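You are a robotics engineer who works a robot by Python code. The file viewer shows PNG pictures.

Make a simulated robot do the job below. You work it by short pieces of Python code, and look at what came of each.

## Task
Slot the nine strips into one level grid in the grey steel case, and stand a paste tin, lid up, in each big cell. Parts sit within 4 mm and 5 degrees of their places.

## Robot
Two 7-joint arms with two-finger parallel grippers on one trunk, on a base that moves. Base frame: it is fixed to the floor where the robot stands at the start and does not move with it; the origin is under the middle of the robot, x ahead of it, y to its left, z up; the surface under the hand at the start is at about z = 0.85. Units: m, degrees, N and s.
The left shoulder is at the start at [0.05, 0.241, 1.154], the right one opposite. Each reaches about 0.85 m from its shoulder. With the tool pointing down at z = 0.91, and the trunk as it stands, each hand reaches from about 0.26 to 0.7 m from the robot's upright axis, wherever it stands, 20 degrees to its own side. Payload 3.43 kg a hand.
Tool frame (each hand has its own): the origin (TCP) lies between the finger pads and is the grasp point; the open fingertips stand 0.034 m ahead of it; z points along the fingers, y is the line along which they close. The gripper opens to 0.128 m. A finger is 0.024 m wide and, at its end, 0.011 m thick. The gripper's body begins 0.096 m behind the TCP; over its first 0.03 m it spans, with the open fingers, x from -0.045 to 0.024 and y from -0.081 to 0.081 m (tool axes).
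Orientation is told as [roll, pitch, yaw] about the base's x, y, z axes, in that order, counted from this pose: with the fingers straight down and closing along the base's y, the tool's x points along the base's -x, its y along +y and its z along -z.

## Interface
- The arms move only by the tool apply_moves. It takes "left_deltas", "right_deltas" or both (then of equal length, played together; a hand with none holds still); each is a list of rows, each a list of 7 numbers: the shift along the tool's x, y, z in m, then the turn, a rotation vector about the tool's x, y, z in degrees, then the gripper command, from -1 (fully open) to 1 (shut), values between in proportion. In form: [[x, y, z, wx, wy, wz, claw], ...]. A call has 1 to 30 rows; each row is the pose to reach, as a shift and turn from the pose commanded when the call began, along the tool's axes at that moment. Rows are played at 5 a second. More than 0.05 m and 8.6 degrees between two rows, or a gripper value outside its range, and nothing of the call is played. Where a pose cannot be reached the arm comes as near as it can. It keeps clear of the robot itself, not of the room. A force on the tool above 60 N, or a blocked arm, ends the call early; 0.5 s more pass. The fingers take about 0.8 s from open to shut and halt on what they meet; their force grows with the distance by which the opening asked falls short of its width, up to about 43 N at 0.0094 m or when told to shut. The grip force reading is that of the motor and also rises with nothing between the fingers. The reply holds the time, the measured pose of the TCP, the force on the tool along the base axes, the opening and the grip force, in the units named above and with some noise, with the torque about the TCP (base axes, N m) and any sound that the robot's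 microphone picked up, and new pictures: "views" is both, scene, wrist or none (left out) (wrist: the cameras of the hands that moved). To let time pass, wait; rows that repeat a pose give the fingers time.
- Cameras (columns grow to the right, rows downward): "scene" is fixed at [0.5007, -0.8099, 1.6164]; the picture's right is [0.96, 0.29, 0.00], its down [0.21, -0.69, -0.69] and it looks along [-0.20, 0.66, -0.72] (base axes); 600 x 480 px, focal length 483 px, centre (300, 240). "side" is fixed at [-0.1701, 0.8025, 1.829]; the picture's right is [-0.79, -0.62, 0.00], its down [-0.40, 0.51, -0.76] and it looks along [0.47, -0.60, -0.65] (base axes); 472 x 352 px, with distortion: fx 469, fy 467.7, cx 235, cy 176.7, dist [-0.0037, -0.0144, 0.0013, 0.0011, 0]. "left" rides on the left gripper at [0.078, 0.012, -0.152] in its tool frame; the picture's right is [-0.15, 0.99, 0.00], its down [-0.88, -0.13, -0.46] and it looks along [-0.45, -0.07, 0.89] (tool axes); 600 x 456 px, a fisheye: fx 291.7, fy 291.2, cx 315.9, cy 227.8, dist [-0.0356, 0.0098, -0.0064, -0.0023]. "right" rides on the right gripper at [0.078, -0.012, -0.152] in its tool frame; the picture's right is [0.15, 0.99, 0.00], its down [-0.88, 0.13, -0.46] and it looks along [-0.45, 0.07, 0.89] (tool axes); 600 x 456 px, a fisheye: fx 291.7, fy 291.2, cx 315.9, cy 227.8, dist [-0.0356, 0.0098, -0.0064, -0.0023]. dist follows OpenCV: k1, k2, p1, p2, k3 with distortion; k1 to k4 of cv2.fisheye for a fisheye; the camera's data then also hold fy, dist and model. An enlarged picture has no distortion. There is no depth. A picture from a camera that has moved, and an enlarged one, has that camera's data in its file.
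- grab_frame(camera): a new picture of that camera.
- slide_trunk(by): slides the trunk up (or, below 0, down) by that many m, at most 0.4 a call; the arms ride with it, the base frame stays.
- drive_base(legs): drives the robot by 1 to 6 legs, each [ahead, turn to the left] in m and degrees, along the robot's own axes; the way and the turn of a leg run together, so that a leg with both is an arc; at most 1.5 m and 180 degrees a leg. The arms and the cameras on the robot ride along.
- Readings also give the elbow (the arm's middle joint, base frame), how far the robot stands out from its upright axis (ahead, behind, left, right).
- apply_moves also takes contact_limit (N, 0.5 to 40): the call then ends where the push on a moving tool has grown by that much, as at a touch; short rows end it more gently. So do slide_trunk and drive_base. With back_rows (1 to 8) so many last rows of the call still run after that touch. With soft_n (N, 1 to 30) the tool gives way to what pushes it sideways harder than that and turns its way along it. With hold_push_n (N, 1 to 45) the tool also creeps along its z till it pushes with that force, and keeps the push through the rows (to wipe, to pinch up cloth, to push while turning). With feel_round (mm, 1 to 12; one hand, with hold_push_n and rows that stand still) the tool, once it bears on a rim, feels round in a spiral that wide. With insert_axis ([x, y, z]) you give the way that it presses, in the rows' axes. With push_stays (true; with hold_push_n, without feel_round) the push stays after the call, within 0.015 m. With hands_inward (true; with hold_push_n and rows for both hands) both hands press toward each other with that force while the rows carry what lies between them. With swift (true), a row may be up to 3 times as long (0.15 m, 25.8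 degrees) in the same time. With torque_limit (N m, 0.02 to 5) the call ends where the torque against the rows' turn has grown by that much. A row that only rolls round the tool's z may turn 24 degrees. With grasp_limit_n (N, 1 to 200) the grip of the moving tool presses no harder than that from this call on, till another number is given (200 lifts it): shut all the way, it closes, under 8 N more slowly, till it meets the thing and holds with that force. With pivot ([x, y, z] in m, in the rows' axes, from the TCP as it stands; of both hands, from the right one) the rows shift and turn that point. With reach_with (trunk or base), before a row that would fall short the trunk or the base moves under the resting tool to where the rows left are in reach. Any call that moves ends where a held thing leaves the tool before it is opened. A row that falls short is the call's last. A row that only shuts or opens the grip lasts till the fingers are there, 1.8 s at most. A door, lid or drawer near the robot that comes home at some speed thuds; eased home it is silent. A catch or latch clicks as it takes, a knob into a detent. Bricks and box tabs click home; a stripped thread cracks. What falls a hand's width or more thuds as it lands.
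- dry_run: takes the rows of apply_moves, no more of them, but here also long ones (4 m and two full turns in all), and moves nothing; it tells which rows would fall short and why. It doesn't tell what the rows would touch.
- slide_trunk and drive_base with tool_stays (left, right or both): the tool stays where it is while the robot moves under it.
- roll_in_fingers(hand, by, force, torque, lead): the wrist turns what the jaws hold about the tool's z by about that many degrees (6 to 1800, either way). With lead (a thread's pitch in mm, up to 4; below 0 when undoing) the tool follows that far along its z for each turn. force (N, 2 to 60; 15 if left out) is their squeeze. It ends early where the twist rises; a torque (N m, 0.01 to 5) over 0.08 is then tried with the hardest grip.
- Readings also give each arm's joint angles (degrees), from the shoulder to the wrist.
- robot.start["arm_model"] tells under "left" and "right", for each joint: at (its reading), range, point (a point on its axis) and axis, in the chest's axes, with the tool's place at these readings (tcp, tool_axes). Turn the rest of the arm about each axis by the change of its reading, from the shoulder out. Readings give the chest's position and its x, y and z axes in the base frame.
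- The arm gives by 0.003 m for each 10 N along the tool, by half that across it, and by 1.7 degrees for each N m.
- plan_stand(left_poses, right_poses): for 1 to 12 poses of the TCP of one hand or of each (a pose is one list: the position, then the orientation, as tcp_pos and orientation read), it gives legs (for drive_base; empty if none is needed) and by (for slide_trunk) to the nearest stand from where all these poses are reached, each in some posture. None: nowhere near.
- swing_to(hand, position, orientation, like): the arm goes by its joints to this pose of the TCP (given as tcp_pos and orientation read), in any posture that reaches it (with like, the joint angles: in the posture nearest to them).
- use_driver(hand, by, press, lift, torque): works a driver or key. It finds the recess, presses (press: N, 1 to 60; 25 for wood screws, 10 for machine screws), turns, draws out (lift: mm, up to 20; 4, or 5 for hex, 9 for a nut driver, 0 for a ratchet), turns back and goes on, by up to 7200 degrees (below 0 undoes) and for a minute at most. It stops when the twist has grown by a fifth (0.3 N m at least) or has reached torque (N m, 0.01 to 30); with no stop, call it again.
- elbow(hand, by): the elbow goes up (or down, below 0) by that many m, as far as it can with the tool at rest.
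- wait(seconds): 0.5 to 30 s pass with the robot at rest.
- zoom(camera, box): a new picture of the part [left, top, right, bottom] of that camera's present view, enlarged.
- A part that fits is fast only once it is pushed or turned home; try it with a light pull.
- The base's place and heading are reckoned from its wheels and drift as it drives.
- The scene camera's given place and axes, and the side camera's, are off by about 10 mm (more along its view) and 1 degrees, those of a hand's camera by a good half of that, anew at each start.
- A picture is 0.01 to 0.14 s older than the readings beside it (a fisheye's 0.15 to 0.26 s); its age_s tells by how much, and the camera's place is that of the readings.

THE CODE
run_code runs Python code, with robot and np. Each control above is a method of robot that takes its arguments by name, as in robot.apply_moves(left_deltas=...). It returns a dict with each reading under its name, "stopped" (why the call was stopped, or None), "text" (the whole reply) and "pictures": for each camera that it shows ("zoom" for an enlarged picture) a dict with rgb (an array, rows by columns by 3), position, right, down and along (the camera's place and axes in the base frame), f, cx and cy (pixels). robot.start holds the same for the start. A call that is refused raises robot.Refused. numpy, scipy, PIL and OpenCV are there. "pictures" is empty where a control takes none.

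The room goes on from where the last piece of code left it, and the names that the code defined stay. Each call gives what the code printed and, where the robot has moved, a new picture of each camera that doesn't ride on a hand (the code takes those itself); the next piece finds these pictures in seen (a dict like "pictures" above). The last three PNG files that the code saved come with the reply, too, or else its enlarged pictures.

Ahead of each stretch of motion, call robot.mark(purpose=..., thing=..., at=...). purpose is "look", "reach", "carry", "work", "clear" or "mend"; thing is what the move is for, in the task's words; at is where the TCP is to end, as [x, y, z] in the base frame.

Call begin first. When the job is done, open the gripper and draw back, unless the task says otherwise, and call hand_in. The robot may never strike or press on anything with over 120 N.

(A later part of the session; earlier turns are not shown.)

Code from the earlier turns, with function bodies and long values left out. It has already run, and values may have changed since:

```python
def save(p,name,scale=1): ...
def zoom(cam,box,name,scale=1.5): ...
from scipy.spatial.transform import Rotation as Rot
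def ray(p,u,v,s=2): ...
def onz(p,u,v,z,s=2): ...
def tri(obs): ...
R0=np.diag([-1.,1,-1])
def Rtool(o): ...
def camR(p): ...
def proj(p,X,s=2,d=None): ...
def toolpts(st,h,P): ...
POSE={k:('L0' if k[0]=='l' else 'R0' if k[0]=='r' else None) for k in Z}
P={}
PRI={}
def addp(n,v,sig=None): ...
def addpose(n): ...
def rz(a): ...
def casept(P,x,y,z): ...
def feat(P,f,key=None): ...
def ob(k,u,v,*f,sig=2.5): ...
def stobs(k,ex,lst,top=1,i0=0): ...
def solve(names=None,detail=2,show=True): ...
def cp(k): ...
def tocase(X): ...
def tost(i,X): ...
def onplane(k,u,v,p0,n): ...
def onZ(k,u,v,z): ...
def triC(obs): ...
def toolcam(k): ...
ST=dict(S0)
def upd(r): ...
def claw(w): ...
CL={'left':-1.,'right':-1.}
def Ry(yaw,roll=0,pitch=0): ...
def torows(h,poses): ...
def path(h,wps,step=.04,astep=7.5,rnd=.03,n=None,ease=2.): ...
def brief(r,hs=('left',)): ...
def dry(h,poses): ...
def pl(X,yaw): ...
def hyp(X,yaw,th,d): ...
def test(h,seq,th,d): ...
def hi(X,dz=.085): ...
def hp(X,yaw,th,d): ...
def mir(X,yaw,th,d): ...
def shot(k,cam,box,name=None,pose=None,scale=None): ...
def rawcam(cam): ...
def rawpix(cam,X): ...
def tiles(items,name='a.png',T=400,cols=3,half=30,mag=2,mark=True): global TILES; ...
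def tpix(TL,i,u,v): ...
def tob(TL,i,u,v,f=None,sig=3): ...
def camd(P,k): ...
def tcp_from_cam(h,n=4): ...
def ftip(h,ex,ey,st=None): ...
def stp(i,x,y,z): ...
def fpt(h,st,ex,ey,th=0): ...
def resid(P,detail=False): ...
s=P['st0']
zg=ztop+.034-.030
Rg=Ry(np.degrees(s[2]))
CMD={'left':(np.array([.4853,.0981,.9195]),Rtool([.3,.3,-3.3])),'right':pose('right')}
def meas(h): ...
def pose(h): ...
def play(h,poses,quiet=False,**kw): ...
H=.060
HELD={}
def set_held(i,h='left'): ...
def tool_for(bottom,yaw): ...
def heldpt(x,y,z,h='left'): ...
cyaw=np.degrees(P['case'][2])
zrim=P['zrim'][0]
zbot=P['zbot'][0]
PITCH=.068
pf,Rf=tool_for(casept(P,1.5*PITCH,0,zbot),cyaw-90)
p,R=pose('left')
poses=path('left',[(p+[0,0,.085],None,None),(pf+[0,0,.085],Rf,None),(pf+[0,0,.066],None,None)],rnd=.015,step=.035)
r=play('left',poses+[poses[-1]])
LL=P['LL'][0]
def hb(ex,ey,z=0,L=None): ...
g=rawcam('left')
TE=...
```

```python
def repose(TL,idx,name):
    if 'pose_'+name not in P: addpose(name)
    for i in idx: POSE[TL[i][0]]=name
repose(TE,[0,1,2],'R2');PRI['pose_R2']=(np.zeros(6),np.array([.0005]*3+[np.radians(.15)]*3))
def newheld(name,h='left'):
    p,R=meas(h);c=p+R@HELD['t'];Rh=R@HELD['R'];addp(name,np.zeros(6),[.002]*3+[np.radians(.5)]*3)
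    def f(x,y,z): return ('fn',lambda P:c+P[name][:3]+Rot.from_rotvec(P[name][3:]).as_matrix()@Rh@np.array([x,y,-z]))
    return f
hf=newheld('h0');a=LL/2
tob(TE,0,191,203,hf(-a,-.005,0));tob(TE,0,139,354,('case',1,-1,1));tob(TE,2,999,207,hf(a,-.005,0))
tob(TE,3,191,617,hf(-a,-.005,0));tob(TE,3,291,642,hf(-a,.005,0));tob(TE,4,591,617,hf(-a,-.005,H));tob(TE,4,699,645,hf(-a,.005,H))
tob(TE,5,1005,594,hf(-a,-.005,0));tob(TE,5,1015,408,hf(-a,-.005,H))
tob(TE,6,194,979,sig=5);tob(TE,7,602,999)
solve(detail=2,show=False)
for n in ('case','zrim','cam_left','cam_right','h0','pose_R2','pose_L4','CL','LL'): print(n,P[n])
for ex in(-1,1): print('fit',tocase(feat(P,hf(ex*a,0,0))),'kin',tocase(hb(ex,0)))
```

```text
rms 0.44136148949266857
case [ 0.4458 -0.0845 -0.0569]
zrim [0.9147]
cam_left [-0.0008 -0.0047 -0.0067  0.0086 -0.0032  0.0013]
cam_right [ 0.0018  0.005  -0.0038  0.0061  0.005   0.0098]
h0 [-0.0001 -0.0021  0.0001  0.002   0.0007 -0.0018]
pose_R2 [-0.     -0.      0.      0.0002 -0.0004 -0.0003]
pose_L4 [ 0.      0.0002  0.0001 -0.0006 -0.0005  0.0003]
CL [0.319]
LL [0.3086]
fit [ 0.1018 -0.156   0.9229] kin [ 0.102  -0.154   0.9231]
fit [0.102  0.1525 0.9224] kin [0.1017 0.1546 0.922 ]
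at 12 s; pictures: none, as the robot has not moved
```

```python
zbot=P['zbot'][0]
def lower(dcase,dz,h='left',lim=10,dyaw=0.,first=.004):
    p,R=pose(h);d=rz(P['case'][2])@np.array([dcase[0],dcase[1],0]);R2=rz(np.radians(dyaw))@R
    n=int(np.ceil((dz-first)/.012));poses=[(p+d+[0,0,-first],R2,CL[h])]+[(p+d+[0,0,-first-(dz-first)*(i+1)/n],R2,CL[h]) for i in range(n)]
    return play(h,poses,contact_limit=lim)
r=lower((0,.00175),.9227-zbot+.003)
print(tocase(hb(0,0)))
```

```text
left t 15.1 [0.5475, -0.089, 0.9165] [0.2, -0.1, -93.0] F [0.3, 0.7, 4.5] M [0.11, 0.02, 0.0] w 0.0092 g 28.0 J [93.1, 12.6, -94.7, 79.5, 93.5, -86.3, -14.3]
  > left joints allow a turn about the tool's z of: [150.0, -190.0]
   err mm [-0.2 -0.2  2.7] deg [ 0.09 -0.21  0.26]
[0.102  0.0015 0.8526]
at 15 s; pictures: scene, side
```

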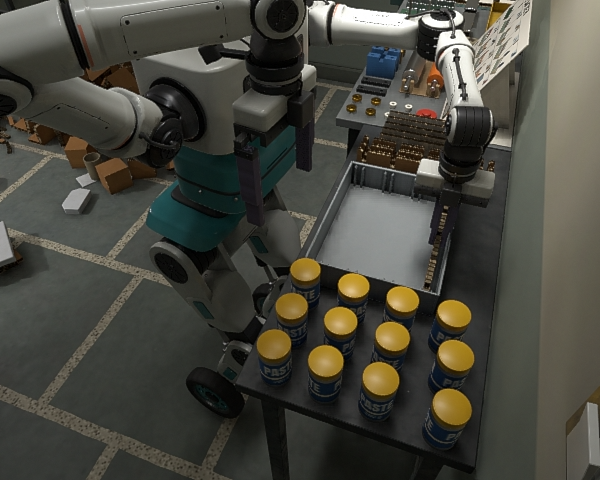

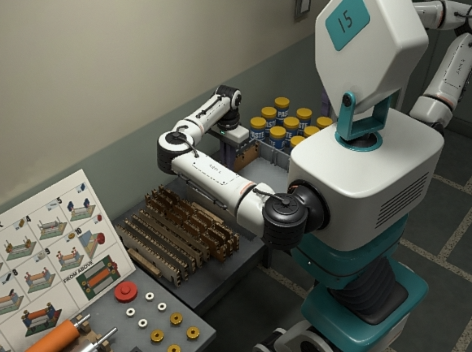

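```python
def cpt(x,y,z): return casept(P,x,y,z)
zt_=P['zrim'][0]
TF=tiles([('right','R3',cpt(.097,-a,zt_),[cpt(.107,-a,zt_),('case',1,-1,1)]),('scene',None,cpt(.097,-a,zt_),[cpt(.107,-a,zt_),('case',1,-1,1)]),('side',None,cpt(.097,-a,zt_),[cpt(.107,-a,zt_)]),
('right','R3',cpt(.097,a,zt_),[cpt(.107,a,zt_),('case',1,1,1)]),('scene',None,cpt(.097,a,zt_),[cpt(.107,a,zt_),('case',1,1,1)]),('side',None,cpt(.097,a,zt_),[cpt(.107,a,zt_),('case',1,1,1)])],half=35)
```

```text
at 15 s; pictures: a.png
```

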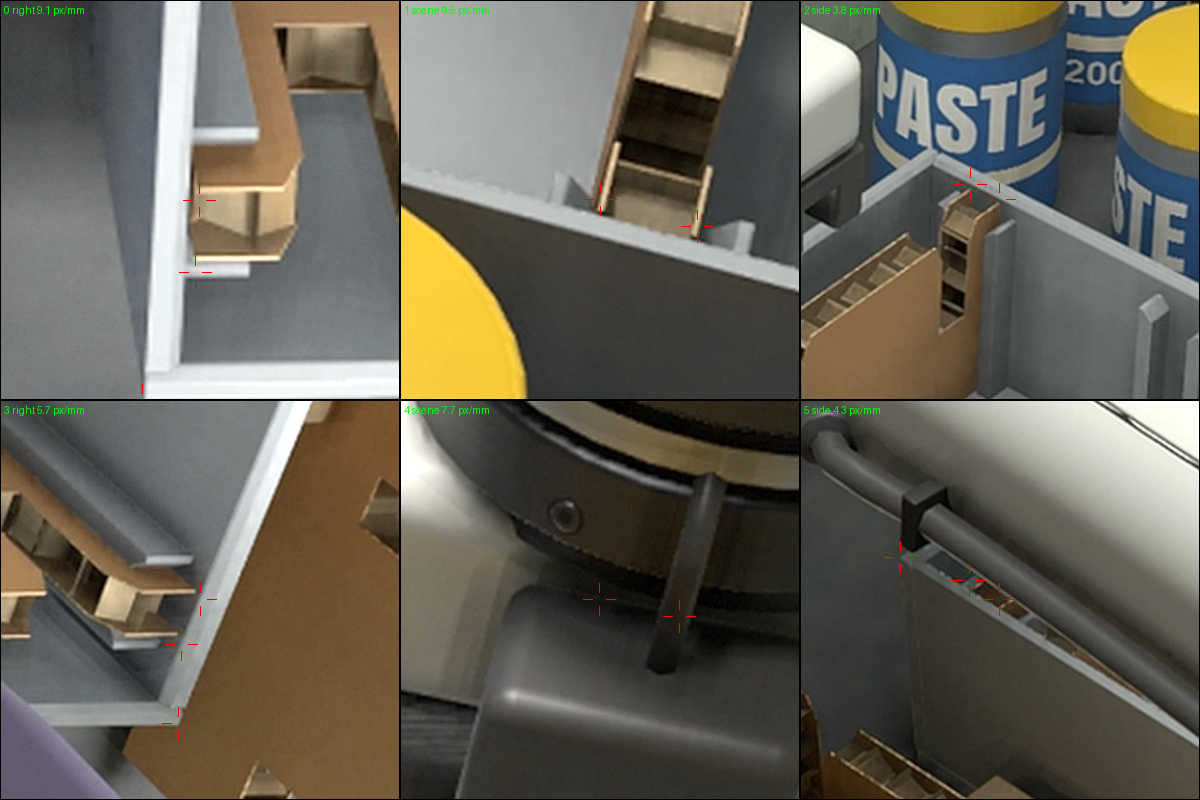

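```python
ZF=.8526   # case floor, by touch
ztop=P['ztop'][0];zg=ztop+.034-.030
def fl(v): return [float(x) for x in v]
def release(thing,w=.0145,h='left',up=.0):
    p,R=meas(h);pc,Rc=pose(h);q=np.array([pc[0],pc[1],p[2]])
    robot.mark(purpose='clear',thing=thing,at=fl(q+[0,0,.05]))
    return play(h,[(q,Rc,claw(w))]*2,quiet=True)
def fetch(i,thing,w=.016):
    s=P['st%d'%i];g=np.array([s[0],s[1],zg]);Rg=Ry(np.degrees(s[2]));p,R=pose('left');zc=ztop+.034+.025
    robot.mark(purpose='reach',thing=thing,at=fl(g))
    poses=path('left',[([p[0],p[1],max(zc,p[2])],None,None),([g[0],g[1],zc],Rg,claw(w)),([g[0],g[1],ztop+.034+.005],None,None)],rnd=.014,step=.04)
    r=play('left',poses)
    if r['stopped']: return r
    r=play('left',[(g+[0,0,z],Rg,claw(w)) for z in(.024,.012,0)],contact_limit=8)
    if r['stopped']: return r
    r=play('left',[(g,Rg,1.)]*2,grasp_limit_n=30)
    set_held(i);return r
r=release('first long strip');brief(r)
r=fetch(1,'second long strip')
```

```text
left t 15.7 [0.5474, -0.0889, 0.9162] [0.2, -0.1, -93.0] F [0.6, -0.6, -0.1] M [0.02, -0.01, -0.01] w 0.0139 g 0.1 J [93.1, 12.6, -94.7, 79.6, 93.5, -86.4, -14.3]
  > left joints allow a turn about the tool's z of: [150.0, -190.0]
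left t 19.3 [0.4871, 0.1271, 0.9548] [0.0, -0.3, -3.2] F [0.2, 0.1, 1.3] M [0.01, -0.01, 0.0] w 0.0151 g 0.1 J [102.1, 54.3, -96.9, 119.3, 97.3, -89.0, 73.4]
  > left joints allow a turn about the tool's z of: [240.0, -100.0]
   err mm [-0.8  1.5  1.1] deg [-0.02 -0.3   0.06]
left t 21.0 [0.4877, 0.1267, 0.9194] [0.0, -0.3, -3.2] F [-0.4, -0.5, -0.5] M [0.0, 0.03, 0.0] w 0.0151 g 0.1 J [97.9, 54.3, -98.9, 119.7, 92.6, -85.4, 73.7]
  > left joints allow a turn about the tool's z of: [240.0, -100.0]
   err mm [-0.2  1.1  0.7] deg [-0.02 -0.3   0.06]
left t 22.2 [0.4876, 0.1265, 0.9193] [0.0, -0.3, -3.2] F [0.0, 0.2, 0.2] M [-0.02, 0.01, 0.02] w 0.009 g 27.3 J [97.8, 54.3, -98.9, 119.7, 92.5, -85.4, 73.8]
  > left joints allow a turn about the tool's z of: [240.0, -100.0]
   err mm [-0.3  0.9  0.6] deg [-0.02 -0.3   0.06]
held [0.     0.     0.0647] [0.  0.3 0. ]
at 22 s; pictures: scene, side
```

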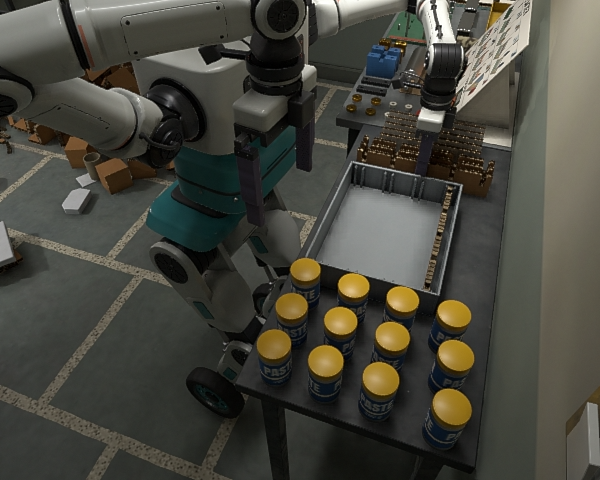

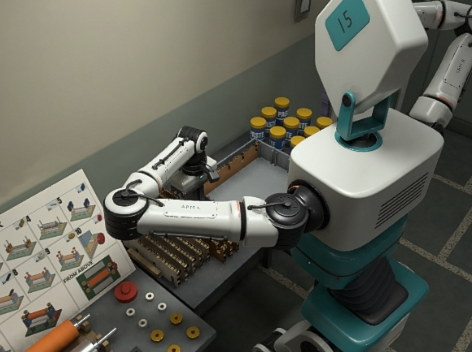

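```python
def carry(x,y,turn,thing,hover=.068,dl=0.):
    cy_=np.degrees(P['case'][2])
    pf,Rf=tool_for(casept(P,x,y,ZF),cy_+turn)
    robot.mark(purpose='carry',thing=thing,at=fl(pf))
    p,R=pose('left');zz=p[2]+.083
    poses=path('left',[([p[0],p[1],zz],None,None),([pf[0],pf[1],zz],Rf,None),(pf+[0,0,hover],None,None)],rnd=.014,step=.038)
    t=robot.dry_run(left_deltas=torows('left',poses))['text']
    if 'every row' not in t: print(t);return None
    return play('left',poses+[poses[-1]])
NP=[10]
def check_long():
    NP[0]+=1;ps='R%d'%NP[0];addpose(ps)
    return tiles([('right',ps,hb(-1,-1),[hb(-1,1)]),('right',ps,hb(1,-1)),('scene',None,hb(-1,-1),[hb(-1,1)]),('scene',None,hb(-1,-1,H),[hb(-1,1,H)]),('side',None,hb(-1,-1),[hb(-1,-1,H)]),('right',ps,('case',-1,-1,1))],half=35)
r=carry(.5*PITCH,.0008,-90,'second long strip')
TG=check_long()
for ex in(-1,1): print('kin',tocase(hb(ex,0)))
```

```text
left t 26.0 [0.479, -0.0846, 0.9853] [0.3, -0.5, -93.2] F [-0.8, -0.2, -0.9] M [0.01, 0.03, 0.0] w 0.009 g 27.3 J [99.1, 15.2, -88.9, 94.2, 98.9, -92.3, -1.9]
  > left joints allow a turn about the tool's z of: [170.0, -210.0]
   err mm [-0.8  0.7 -0. ] deg [-0.22 -0.29  0.06]
kin [ 0.0337 -0.1531  0.9211]
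kin [0.0333 0.1555 0.92  ]
at 26 s; pictures: scene, side, a.png
```

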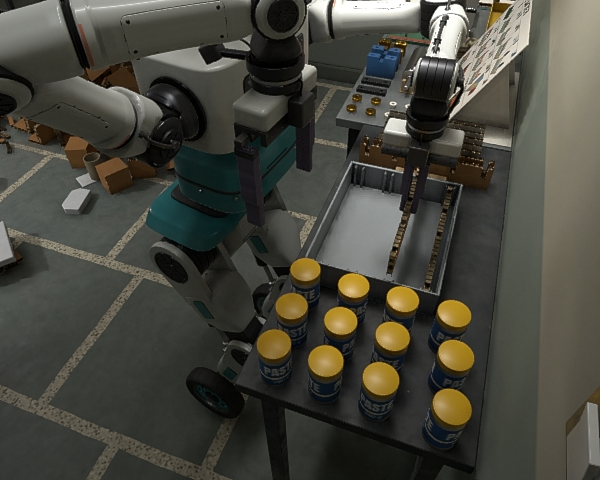

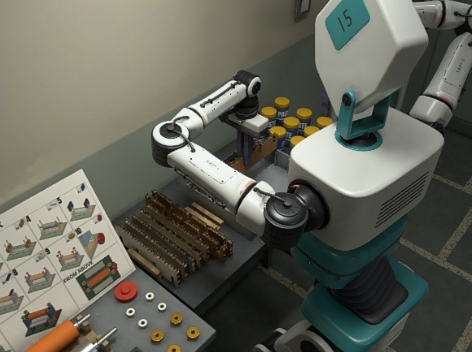

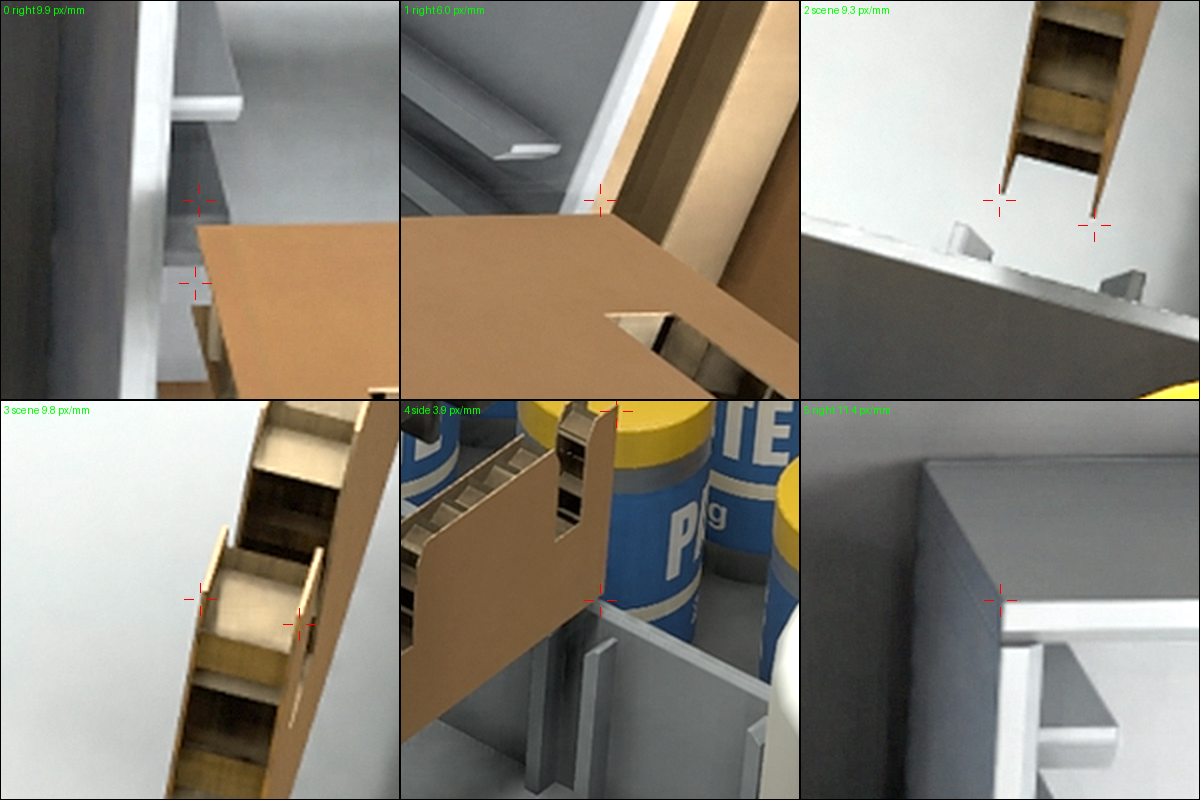

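```python
def fit_held(name,poses_=()):
    solve([name]+['pose_'+q for q in poses_],detail=2,show=False);print(name,P[name])
hf=newheld('h1')
tob(TG,0,197,226,hf(-a,-.005,0));tob(TG,0,191,306,hf(-a,.005,0));tob(TG,1,609,213,hf(a,-.005,0));tob(TG,2,1001,194,hf(-a,-.005,0));tob(TG,2,1095,219,hf(-a,.005,0))
tob(TG,3,201,591,hf(-a,-.005,H));tob(TG,4,603,590,hf(-a,-.005,0));tob(TG,4,617,403,hf(-a,-.005,H));tob(TG,5,1003,601)
fit_held('h1',['R11'])
E=[tocase(feat(P,hf(ex*a,0,0))) for ex in(-1,1)];print(E)
c=(E[0]+E[1])/2
r=lower((.5*PITCH-c[0],-c[1]),c[2]-ZF+.002)
print(tocase(hb(0,0)))
```

```text
rms 0.45024545780922975
h1 [ 0.0002 -0.0012  0.0025 -0.0003 -0.0025  0.    ]
[array([ 0.0339, -0.1542,  0.9237]), array([0.0336, 0.1544, 0.9226])]
left t 29.3 [0.48, -0.0854, 0.9174] [0.4, -0.3, -93.2] F [0.4, 0.4, 9.5] M [0.39, 0.06, 0.06] w 0.009 g 27.3 J [92.9, 15.1, -94.1, 95.2, 92.2, -86.2, -1.2]
  > left joints allow a turn about the tool's z of: [170.0, -170.0]
   err mm [-0.1  0.   4.6] deg [-0.02 -0.4   0.06]
[0.0346 0.0007 0.8527]
at 29 s; pictures: scene, side
```

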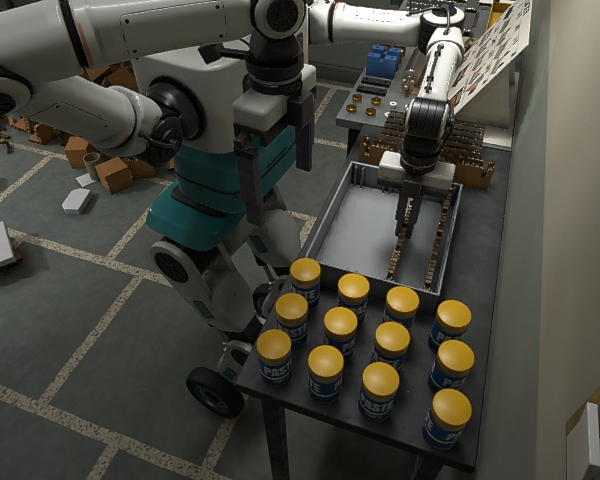

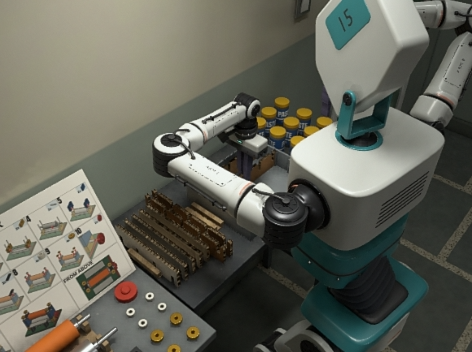

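```python
r=release('second long strip',w=.016)
r=fetch(2,'third long strip')
if not r['stopped'] and r['left_gripper_width']>.007:
    zs=ZF+H
    T2=tiles([('scene',None,cpt(x-.005,sg*a,zs),[cpt(x+.005,sg*a,zs)]) for sg in(1,-1) for x in(.5*PITCH,1.5*PITCH)],name='b.png',cols=4,T=300)
    r=carry(-.5*PITCH,.0008,-90,'third long strip')
    TG=check_long()
    for ex in(-1,1): print('kin',tocase(hb(ex,0)))
```

```text
left t 33.7 [0.4901, 0.1543, 0.9547] [-0.2, -0.3, -3.1] F [0.0, -0.9, 0.8] M [0.0, -0.03, 0.0] w 0.0162 g 0.1 J [101.8, 59.5, -96.5, 120.5, 96.8, -89.9, 69.7]
  > left joints allow a turn about the tool's z of: [240.0, -100.0]
   err mm [0.8 2.1 1. ] deg [-0.22 -0.29  0.13]
left t 35.5 [0.4896, 0.1528, 0.9196] [-0.3, -0.2, -3.2] F [-0.1, 0.8, 0.1] M [-0.02, 0.0, 0.01] w 0.0162 g 0.0 J [97.7, 59.5, -98.4, 120.9, 92.1, -86.2, 69.9]
  > left joints allow a turn about the tool's z of: [240.0, -100.0]
   err mm [0.3 0.6 0.9] deg [-0.31 -0.18  0.03]
left t 36.9 [0.4895, 0.1528, 0.9203] [-0.2, -0.5, -3.2] F [-0.3, 0.7, -0.5] M [0.01, -0.01, 0.01] w 0.009 g 28.5 J [97.6, 59.6, -98.4, 121.1, 92.1, -86.2, 70.1]
  > left joints allow a turn about the tool's z of: [240.0, -100.0]
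   err mm [0.2 0.6 1.6] deg [-0.23 -0.49  0.03]
held [0.0007 0.     0.0657] [0.  0.5 0. ]
left t 40.9 [0.4112, -0.0813, 0.9872] [0.0, -0.6, -93.1] F [-0.7, 0.3, 0.9] M [0.01, -0.01, -0.02] w 0.009 g 28.0 J [100.9, 15.0, -87.9, 106.5, 101.4, -91.1, 10.8]
  > left joints allow a turn about the tool's z of: [180.0, -200.0]
   err mm [-0.7  0.6  0.9] deg [-0.1   0.01  0.16]
kin [-0.0343 -0.153   0.9217]
kin [-0.0352  0.1555  0.9212]
at 41 s; pictures: scene, side, b.png, a.png
```

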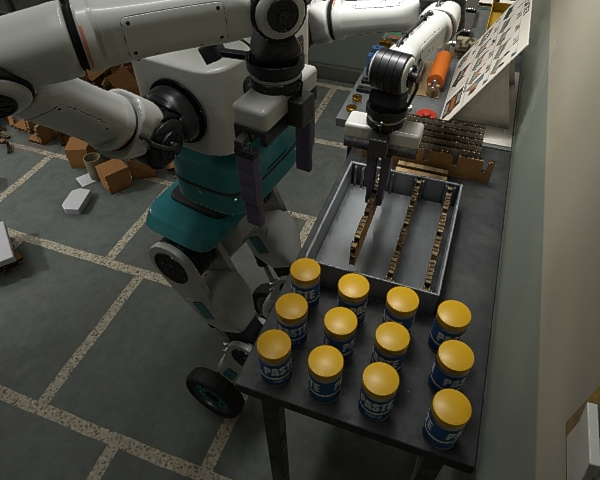

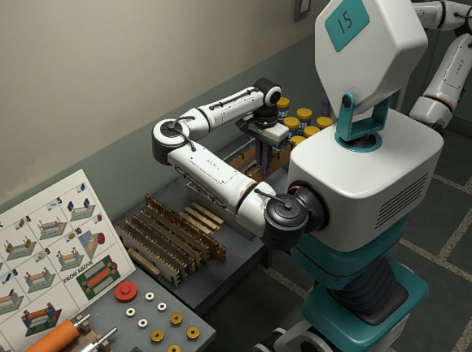

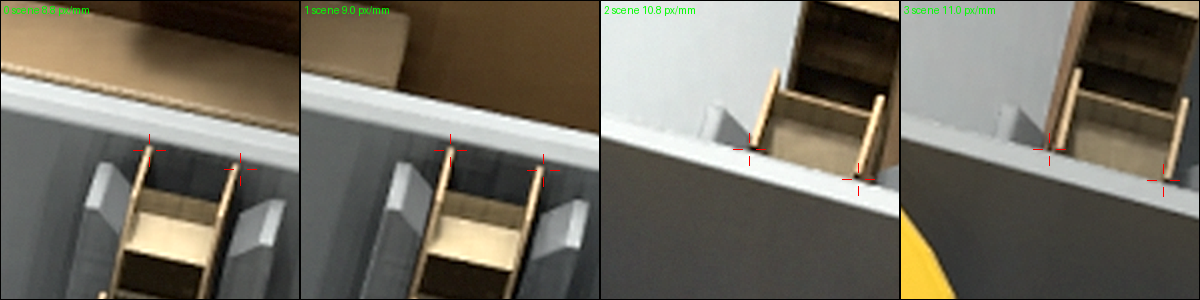

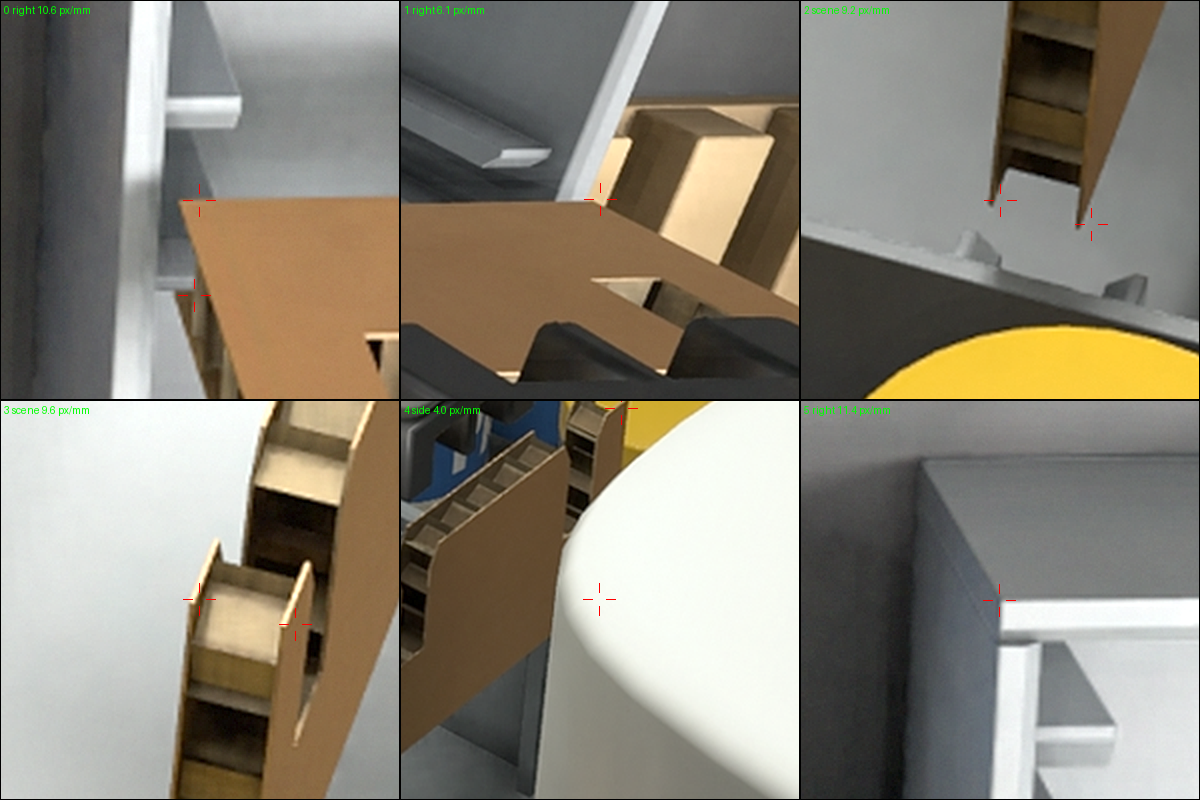

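```python
hf=newheld('h2')
tob(TG,0,179,201,hf(-a,-.005,0));tob(TG,0,173,291,hf(-a,.005,0));tob(TG,1,594,201,hf(a,-.005,0));tob(TG,2,988,206,hf(-a,-.005,0));tob(TG,2,1080,230,hf(-a,.005,0))
tob(TG,3,188,605,hf(-a,-.005,H));tob(TG,4,628,402,hf(-a,-.005,H));tob(TG,5,1002,599)
fit_held('h2',['R12'])
E=[tocase(feat(P,hf(ex*a,0,0))) for ex in(-1,1)];print(E)
c=(E[0]+E[1])/2
r=lower((-.5*PITCH-c[0],-c[1]),tocase(hb(0,0))[2]-ZF+.002)
b=tocase(hb(0,0));print(b)
if not r['stopped'] and b[2]<ZF+.0015:
    r=release('third long strip',w=.016)
    r=fetch(3,'fourth long strip')
    if not r['stopped'] and r['left_gripper_width']>.007:
        T2=tiles([('scene',None,cpt(x-.005,sg*a,zs),[cpt(x+.005,sg*a,zs)]) for sg in(1,-1) for x in(-.5*PITCH,)],name='b.png',cols=4,T=300)
        r=carry(-1.5*PITCH,.0012,-90,'fourth long strip')
        TG=check_long()
        for ex in(-1,1): print('kin',tocase(hb(ex,0)))
```

```text
rms 0.44633550864024296
h2 [-0.0006 -0.0022  0.0012 -0.0003  0.0009 -0.0014]
[array([-0.035 , -0.1553,  0.923 ]), array([-0.0355,  0.1533,  0.9223])]
left t 44.1 [0.4135, -0.0809, 0.917] [0.0, -0.5, -93.1] F [0.0, -0.9, 2.2] M [0.2, -0.03, -0.04] w 0.009 g 28.4 J [93.9, 15.2, -93.7, 107.9, 92.6, -85.8, 11.4]
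  > left joints allow a turn about the tool's z of: [180.0, -160.0]
   err mm [0.3 0.1 1.5] deg [ 0.   -0.    0.16]
[-0.0325  0.0019  0.8513]
left t 48.5 [0.4908, 0.1798, 0.9527] [-0.2, -0.1, -3.3] F [0.4, -1.0, 1.0] M [0.0, -0.01, 0.02] w 0.0161 g 0.1 J [100.0, 64.2, -94.6, 120.8, 96.1, -91.3, 65.3]
  > left joints allow a turn about the tool's z of: [230.0, -100.0]
   err mm [-0.   1.1 -1. ] deg [-0.21 -0.09 -0.08]
left t 50.3 [0.4907, 0.1806, 0.9171] [-0.2, -0.1, -3.3] F [-0.3, -0.3, 0.6] M [0.01, -0.03, 0.04] w 0.0161 g 0.0 J [95.5, 64.3, -96.6, 121.2, 91.3, -87.1, 65.4]
  > left joints allow a turn about the tool's z of: [230.0, -100.0]
   err mm [-0.1  1.9 -1.6] deg [-0.21 -0.09 -0.08]
left t 51.5 [0.4905, 0.1786, 0.9199] [-0.1, 0.1, -3.4] F [-0.3, -0.3, -0.7] M [0.0, 0.01, -0.01] w 0.0096 g 27.7 J [97.6, 64.2, -98.7, 121.2, 91.9, -86.5, 65.4]
  > left joints allow a turn about the tool's z of: [230.0, -100.0]
   err mm [-0.3 -0.1  1.2] deg [-0.09  0.11 -0.18]
held [-0.0004  0.      0.0653] [ 0.     -0.1002  0.    ]
left t 55.3 [0.3427, -0.0742, 0.9857] [0.3, -0.1, -93.4] F [-0.1, 0.2, -0.5] M [0.02, 0.02, 0.0] w 0.0096 g 27.6 J [101.9, 12.0, -86.8, 117.0, 102.6, -89.8, 23.9]
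  > left joints allow a turn about the tool's z of: [190.0, -190.0]
   err mm [-1.4  3.  -0.2] deg [-0.22 -0.29 -0.14]
kin [-0.1036 -0.1504  0.9209]
kin [-0.1028  0.1581  0.9198]
at 55 s; pictures: scene, side, b.png, a.png
```

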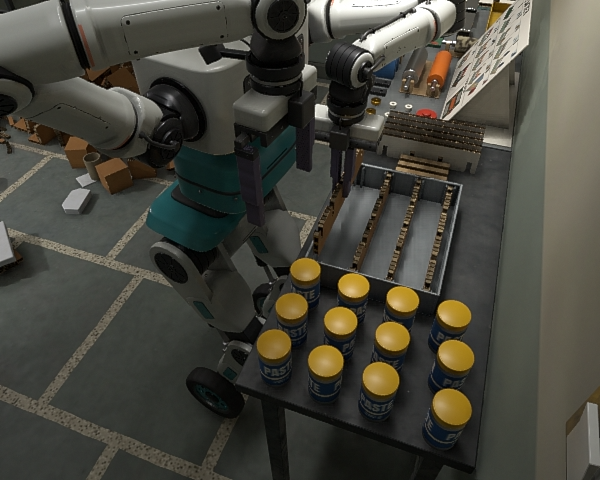

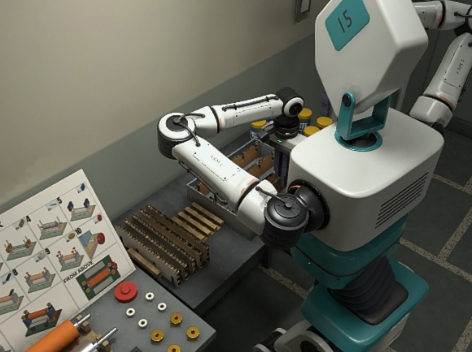

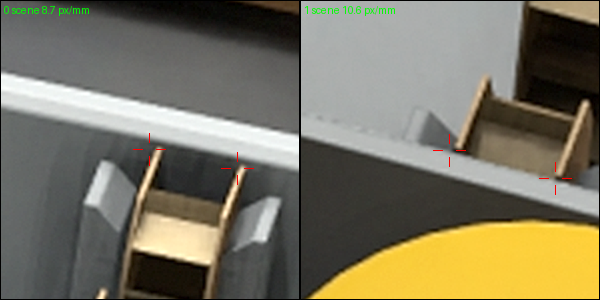

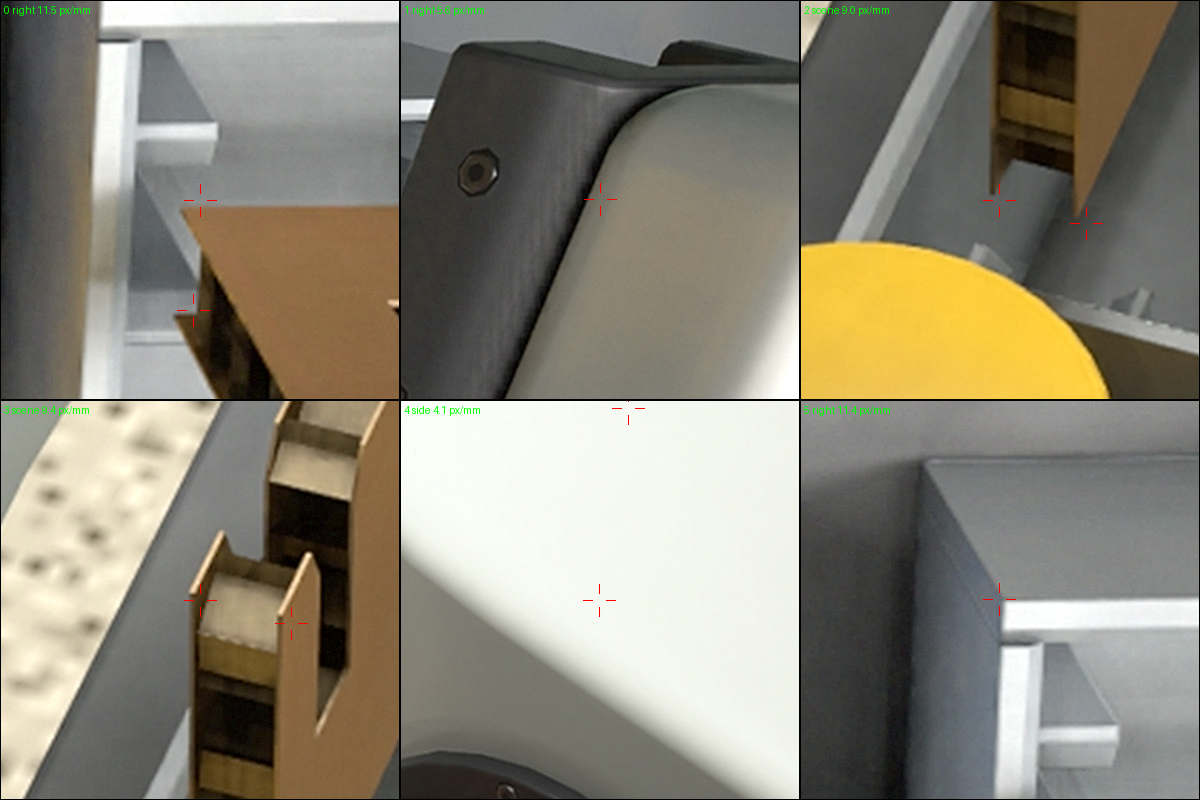

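```python
hf=newheld('h3')
tob(TG,0,180,208,hf(-a,-.005,0));tob(TG,0,173,315,hf(-a,.005,0));tob(TG,2,990,195,hf(-a,-.005,0));tob(TG,2,1077,219,hf(-a,.005,0))
tob(TG,3,188,596,hf(-a,-.005,H));tob(TG,3,282,619,hf(-a,.005,H));tob(TG,5,1003,599)
fit_held('h3',['R13'])
E=[tocase(feat(P,hf(ex*a,0,0))) for ex in(-1,1)];print(E)
c=(E[0]+E[1])/2;off=c-tocase(hb(0,0));print('off',off)
def aim(x,y,zb,turn,off,dyaw=0):
    pf,Rf=tool_for(casept(P,x-off[0],y-off[1],zb),np.degrees(P['case'][2])+turn+dyaw);return pf,Rf,CL['left']
r=play('left',[aim(-1.5*PITCH,0,zrim+.001,-90,off)]*2,contact_limit=8)
print(tocase(hb(0,0))+off)
```

```text
rms 0.44841491792230537
h3 [-0.0004 -0.0024  0.003   0.0003 -0.0007 -0.0006]
[array([-0.1039, -0.1528,  0.9238]), array([-0.103 ,  0.1557,  0.9229])]
off [-0.0003 -0.0024  0.003 ]
left t 55.9 [0.3445, -0.0758, 0.9801] [0.3, -0.1, -93.4] F [0.2, 0.5, -0.8] M [0.04, -0.02, 0.04] w 0.0096 g 27.6 J [101.4, 12.2, -87.3, 117.1, 101.9, -89.4, 23.8]
  > left joints allow a turn about the tool's z of: [190.0, -190.0]
   err mm [ 0.1  0.2 -1.3] deg [-0.22 -0.29 -0.14]
[-0.1016 -0.      0.9178]
at 56 s; pictures: scene, side
```

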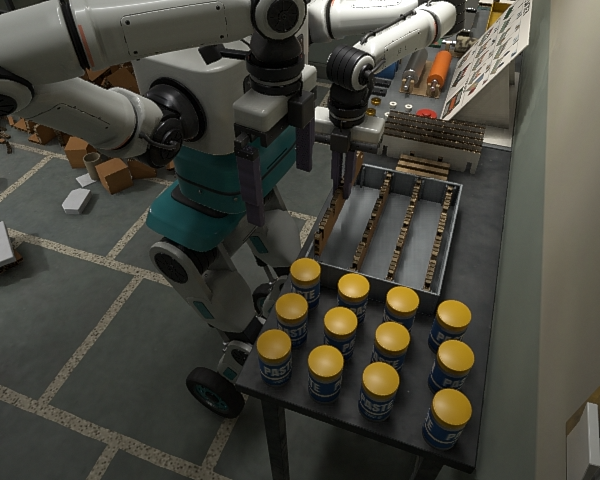

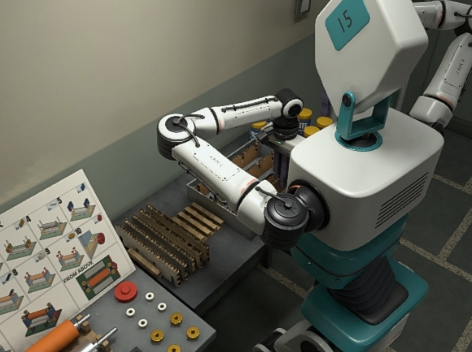

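```python
r=play('left',[aim(-1.5*PITCH,0,z,-90,off) for z in np.linspace(zrim-.01,ZF-.003,5)],contact_limit=10)
b=tocase(hb(0,0));print(b)
T2=tiles([('scene',None,cpt(x-.005,sg*a,zs),[cpt(x+.005,sg*a,zs)]) for sg in(1,-1) for x in(-1.5*PITCH,)]+[('right','R13',cpt(-1.5*PITCH-.005,-a,zs),[cpt(-1.5*PITCH+.005,-a,zs)])],name='b.png',cols=4,T=400)
```

```text
left t 58.0 [0.3444, -0.0766, 0.9523] [-0.1, 0.3, -93.5] F [0.0, 0.2, -0.5] M [0.0, 0.0, -0.02] w 0.0096 g 24.1 J [98.5, 11.4, -90.4, 117.1, 98.1, -87.7, 24.2]
STOPPED stopped in row 3 (left hand): the force on the tool changed by as much as was asked; the commanded pose now lies on the row's line, as far along as the tool got
  > left joints allow a turn about the tool's z of: [190.0, -150.0]
  > stopped in row 3 (left hand): the force on the tool changed by as much as was asked; the commanded pose now lies on the row's line, as far along as the tool got
   err mm [ 0.  -0.6 37.4] deg [ 0.21  0.09 -0.24]
[-0.1018  0.002   0.887 ]
at 58 s; pictures: scene, side, b.png
```

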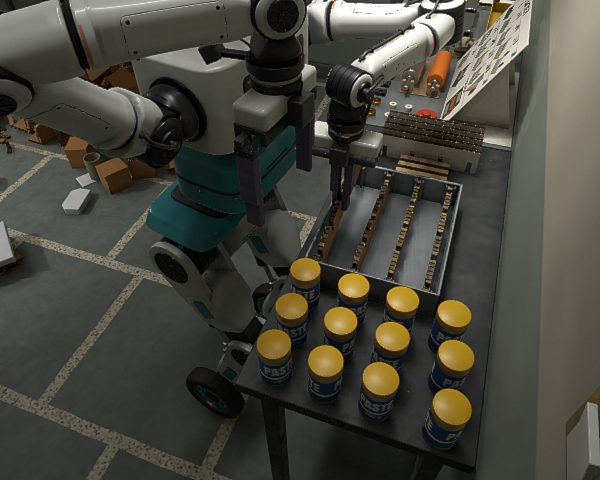

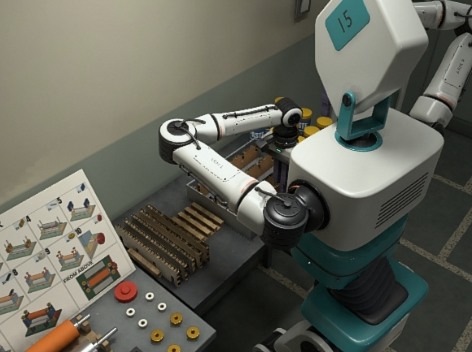

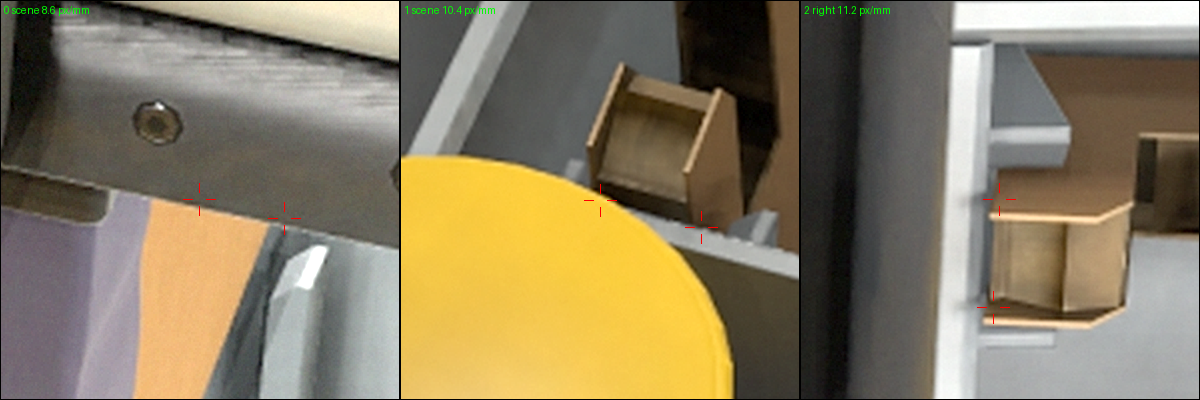

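```python
g=rawcam('left');save(g,'a.png',2)
shot('x1','scene',[290,130,410,280],'b.png')
shot('x2','left',[220,0,340,110],'c.png',pose='L9')
```

```text
at 58 s; pictures: a.png, b.png, c.png
```

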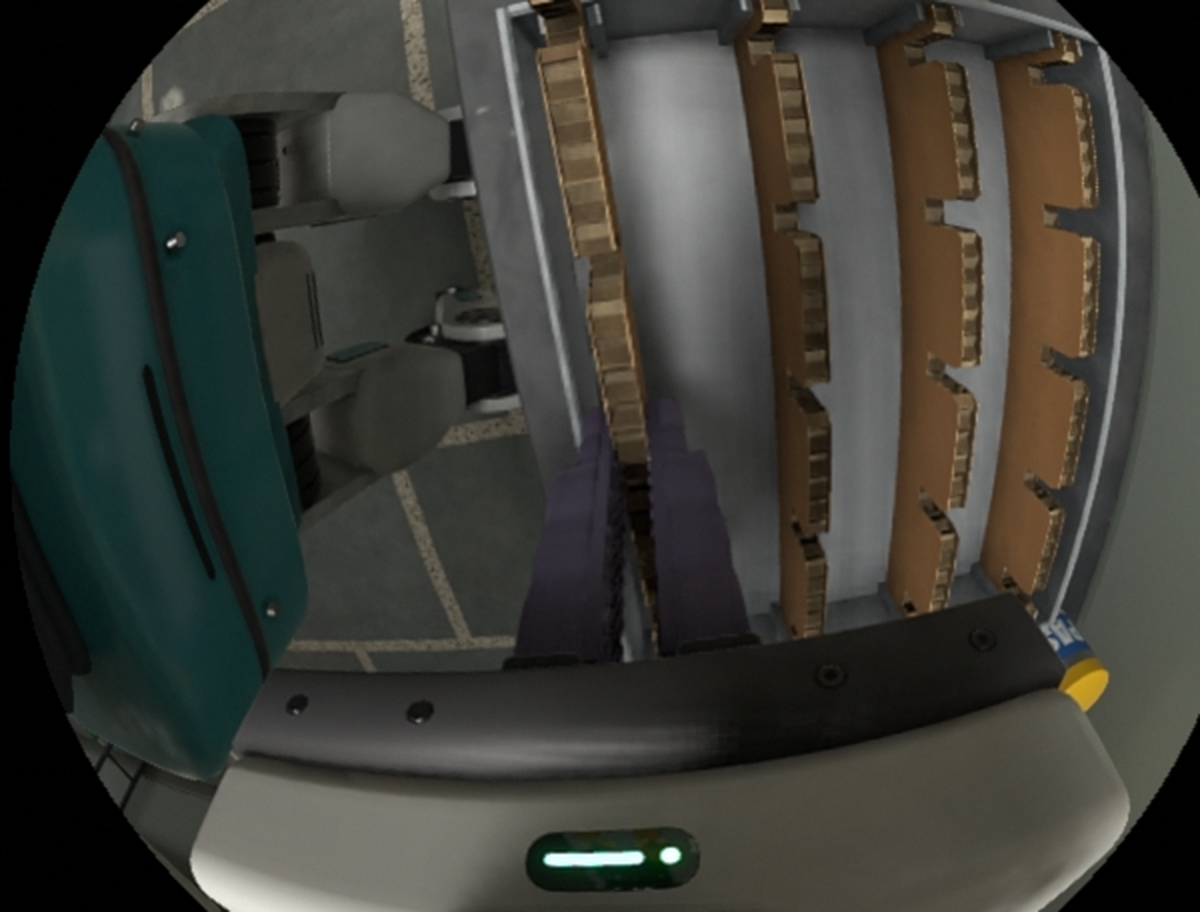

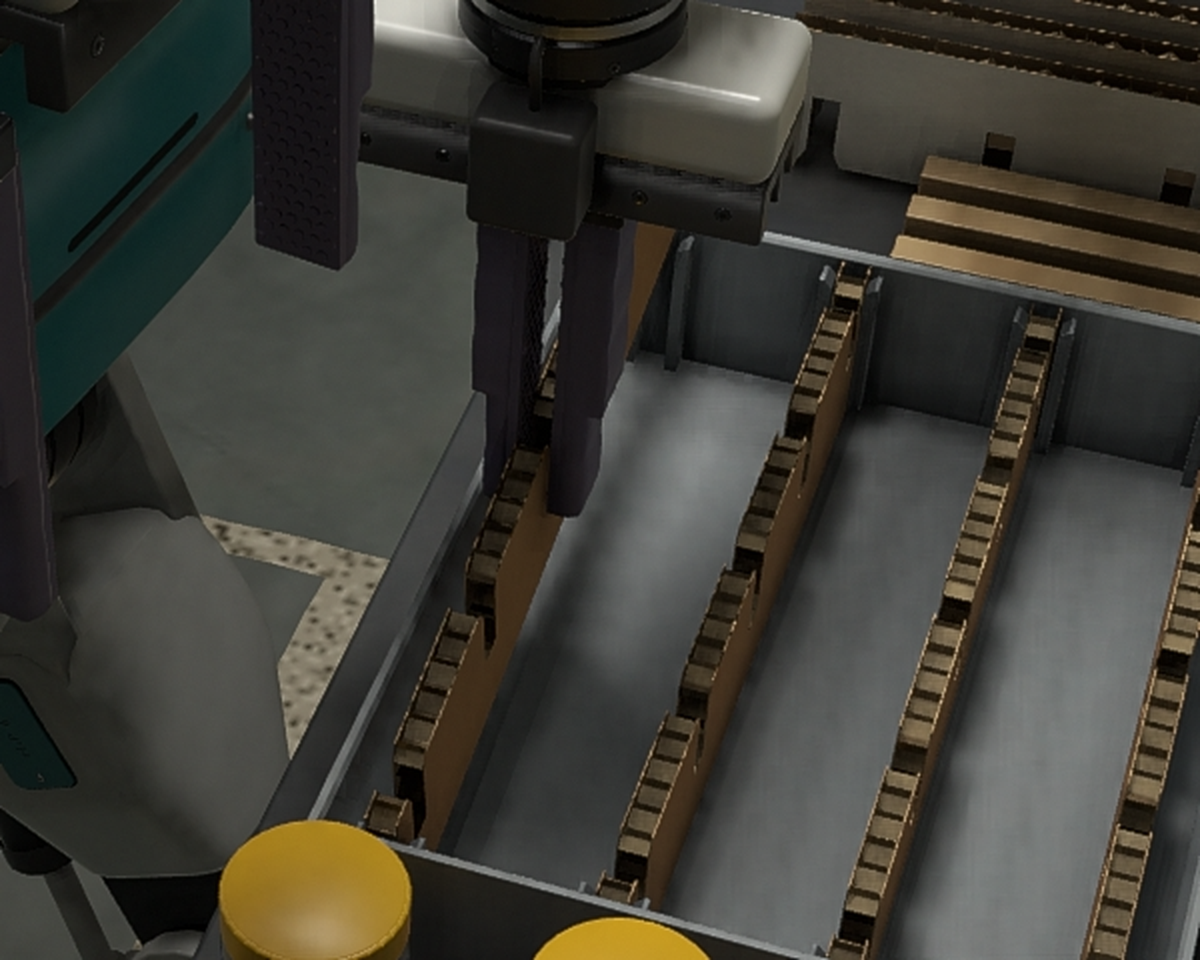

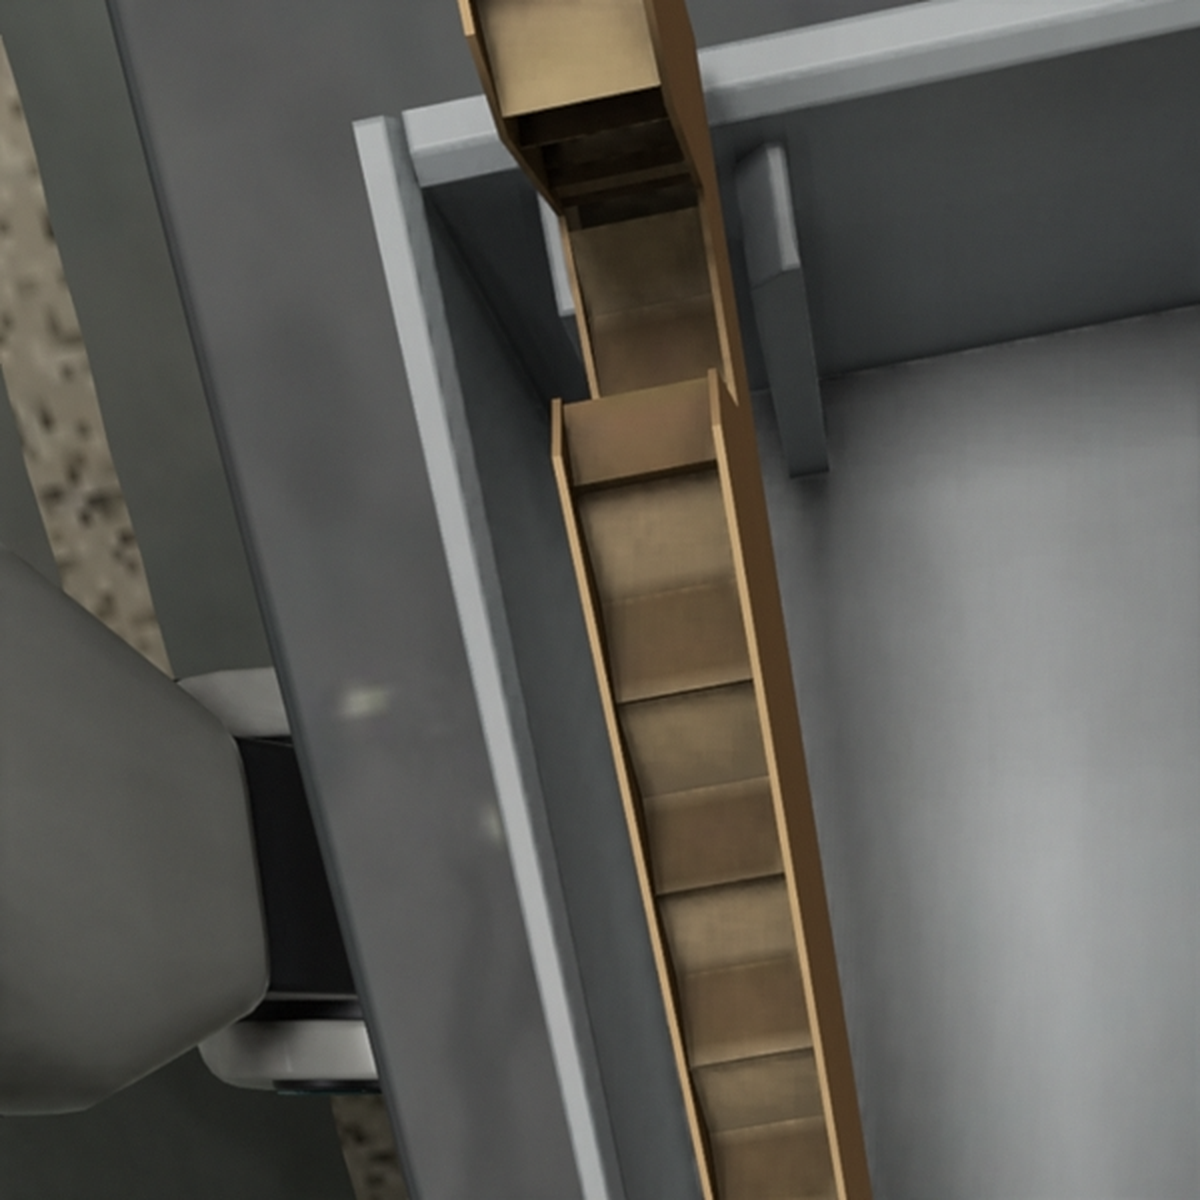

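```python
hf=newheld('h4');PRI['h4']=(np.zeros(6),np.array([.003,.02,.01,.5,.02,.02]))
tob(T2,1,587,144,hf(-a,-.005,H));tob(T2,1,690,172,hf(-a,.005,H));tob(T2,2,990,213,hf(-a,-.005,H));tob(T2,2,984,324,hf(-a,.005,H))
tob(T2,2,1098,216,hf(-.144,-.005,H),sig=6);tob(T2,2,1139,132,hf(-.1415,-.005,.03),sig=5)
ob('x2',553,458,*hf(.1272,-.005,H),sig=8);ob('x2',722,425,*hf(.1272,.005,H),sig=8);ob('x2',553,400,*hf(.1305,-.005,H-.0055),sig=10);ob('x2',464,35,*hf(.144,-.005,H),sig=10)
fit_held('h4',['L9'])
E=[tocase(feat(P,hf(ex*a,0,0))) for ex in(-1,1)];print(E,np.degrees(P['h4'][3:]))
print('top ends',[tocase(feat(P,hf(ex*a,0,H))) for ex in(-1,1)], 'CL',P['CL'])
print('inner wall +y',tocase(onZ('x2',423,187,zrim-.002)),'chamfer top',tocase(onZ('x2',409,148,zrim)),'outer',tocase(onZ('x2',402,111,zrim)),'side wall',tocase(onZ('x2',353,123,zrim)))
```

```text
rms 0.48739479183505696
t74 right ('fn', <function newheld.<locals>.f.<locals>.<lambda> at 0x7fdb279c80e0>) (692, 653) [12.6  5.9]
t74 right ('fn', <function newheld.<locals>.f.<locals>.<lambda> at 0x7fdb279c8c20>) (733, 569) [12.6  1.7]
h4 [-0.0005  0.0049  0.0075  0.2006  0.001  -0.003 ]
[array([-0.1039, -0.1442,  0.8632]), array([-0.1013,  0.158 ,  0.9256])] [11.4914  0.056  -0.172 ]
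top ends [array([-0.1031, -0.1564,  0.922 ]), array([-0.1005,  0.1458,  0.9844])] CL [0.319]
inner wall +y [-0.1199  0.1556  0.9131] chamfer top [-0.1201  0.1573  0.9151] outer [-0.12    0.1595  0.9151] side wall [-0.1241  0.1594  0.9151]
at 58 s; pictures: none, as the robot has not moved
```

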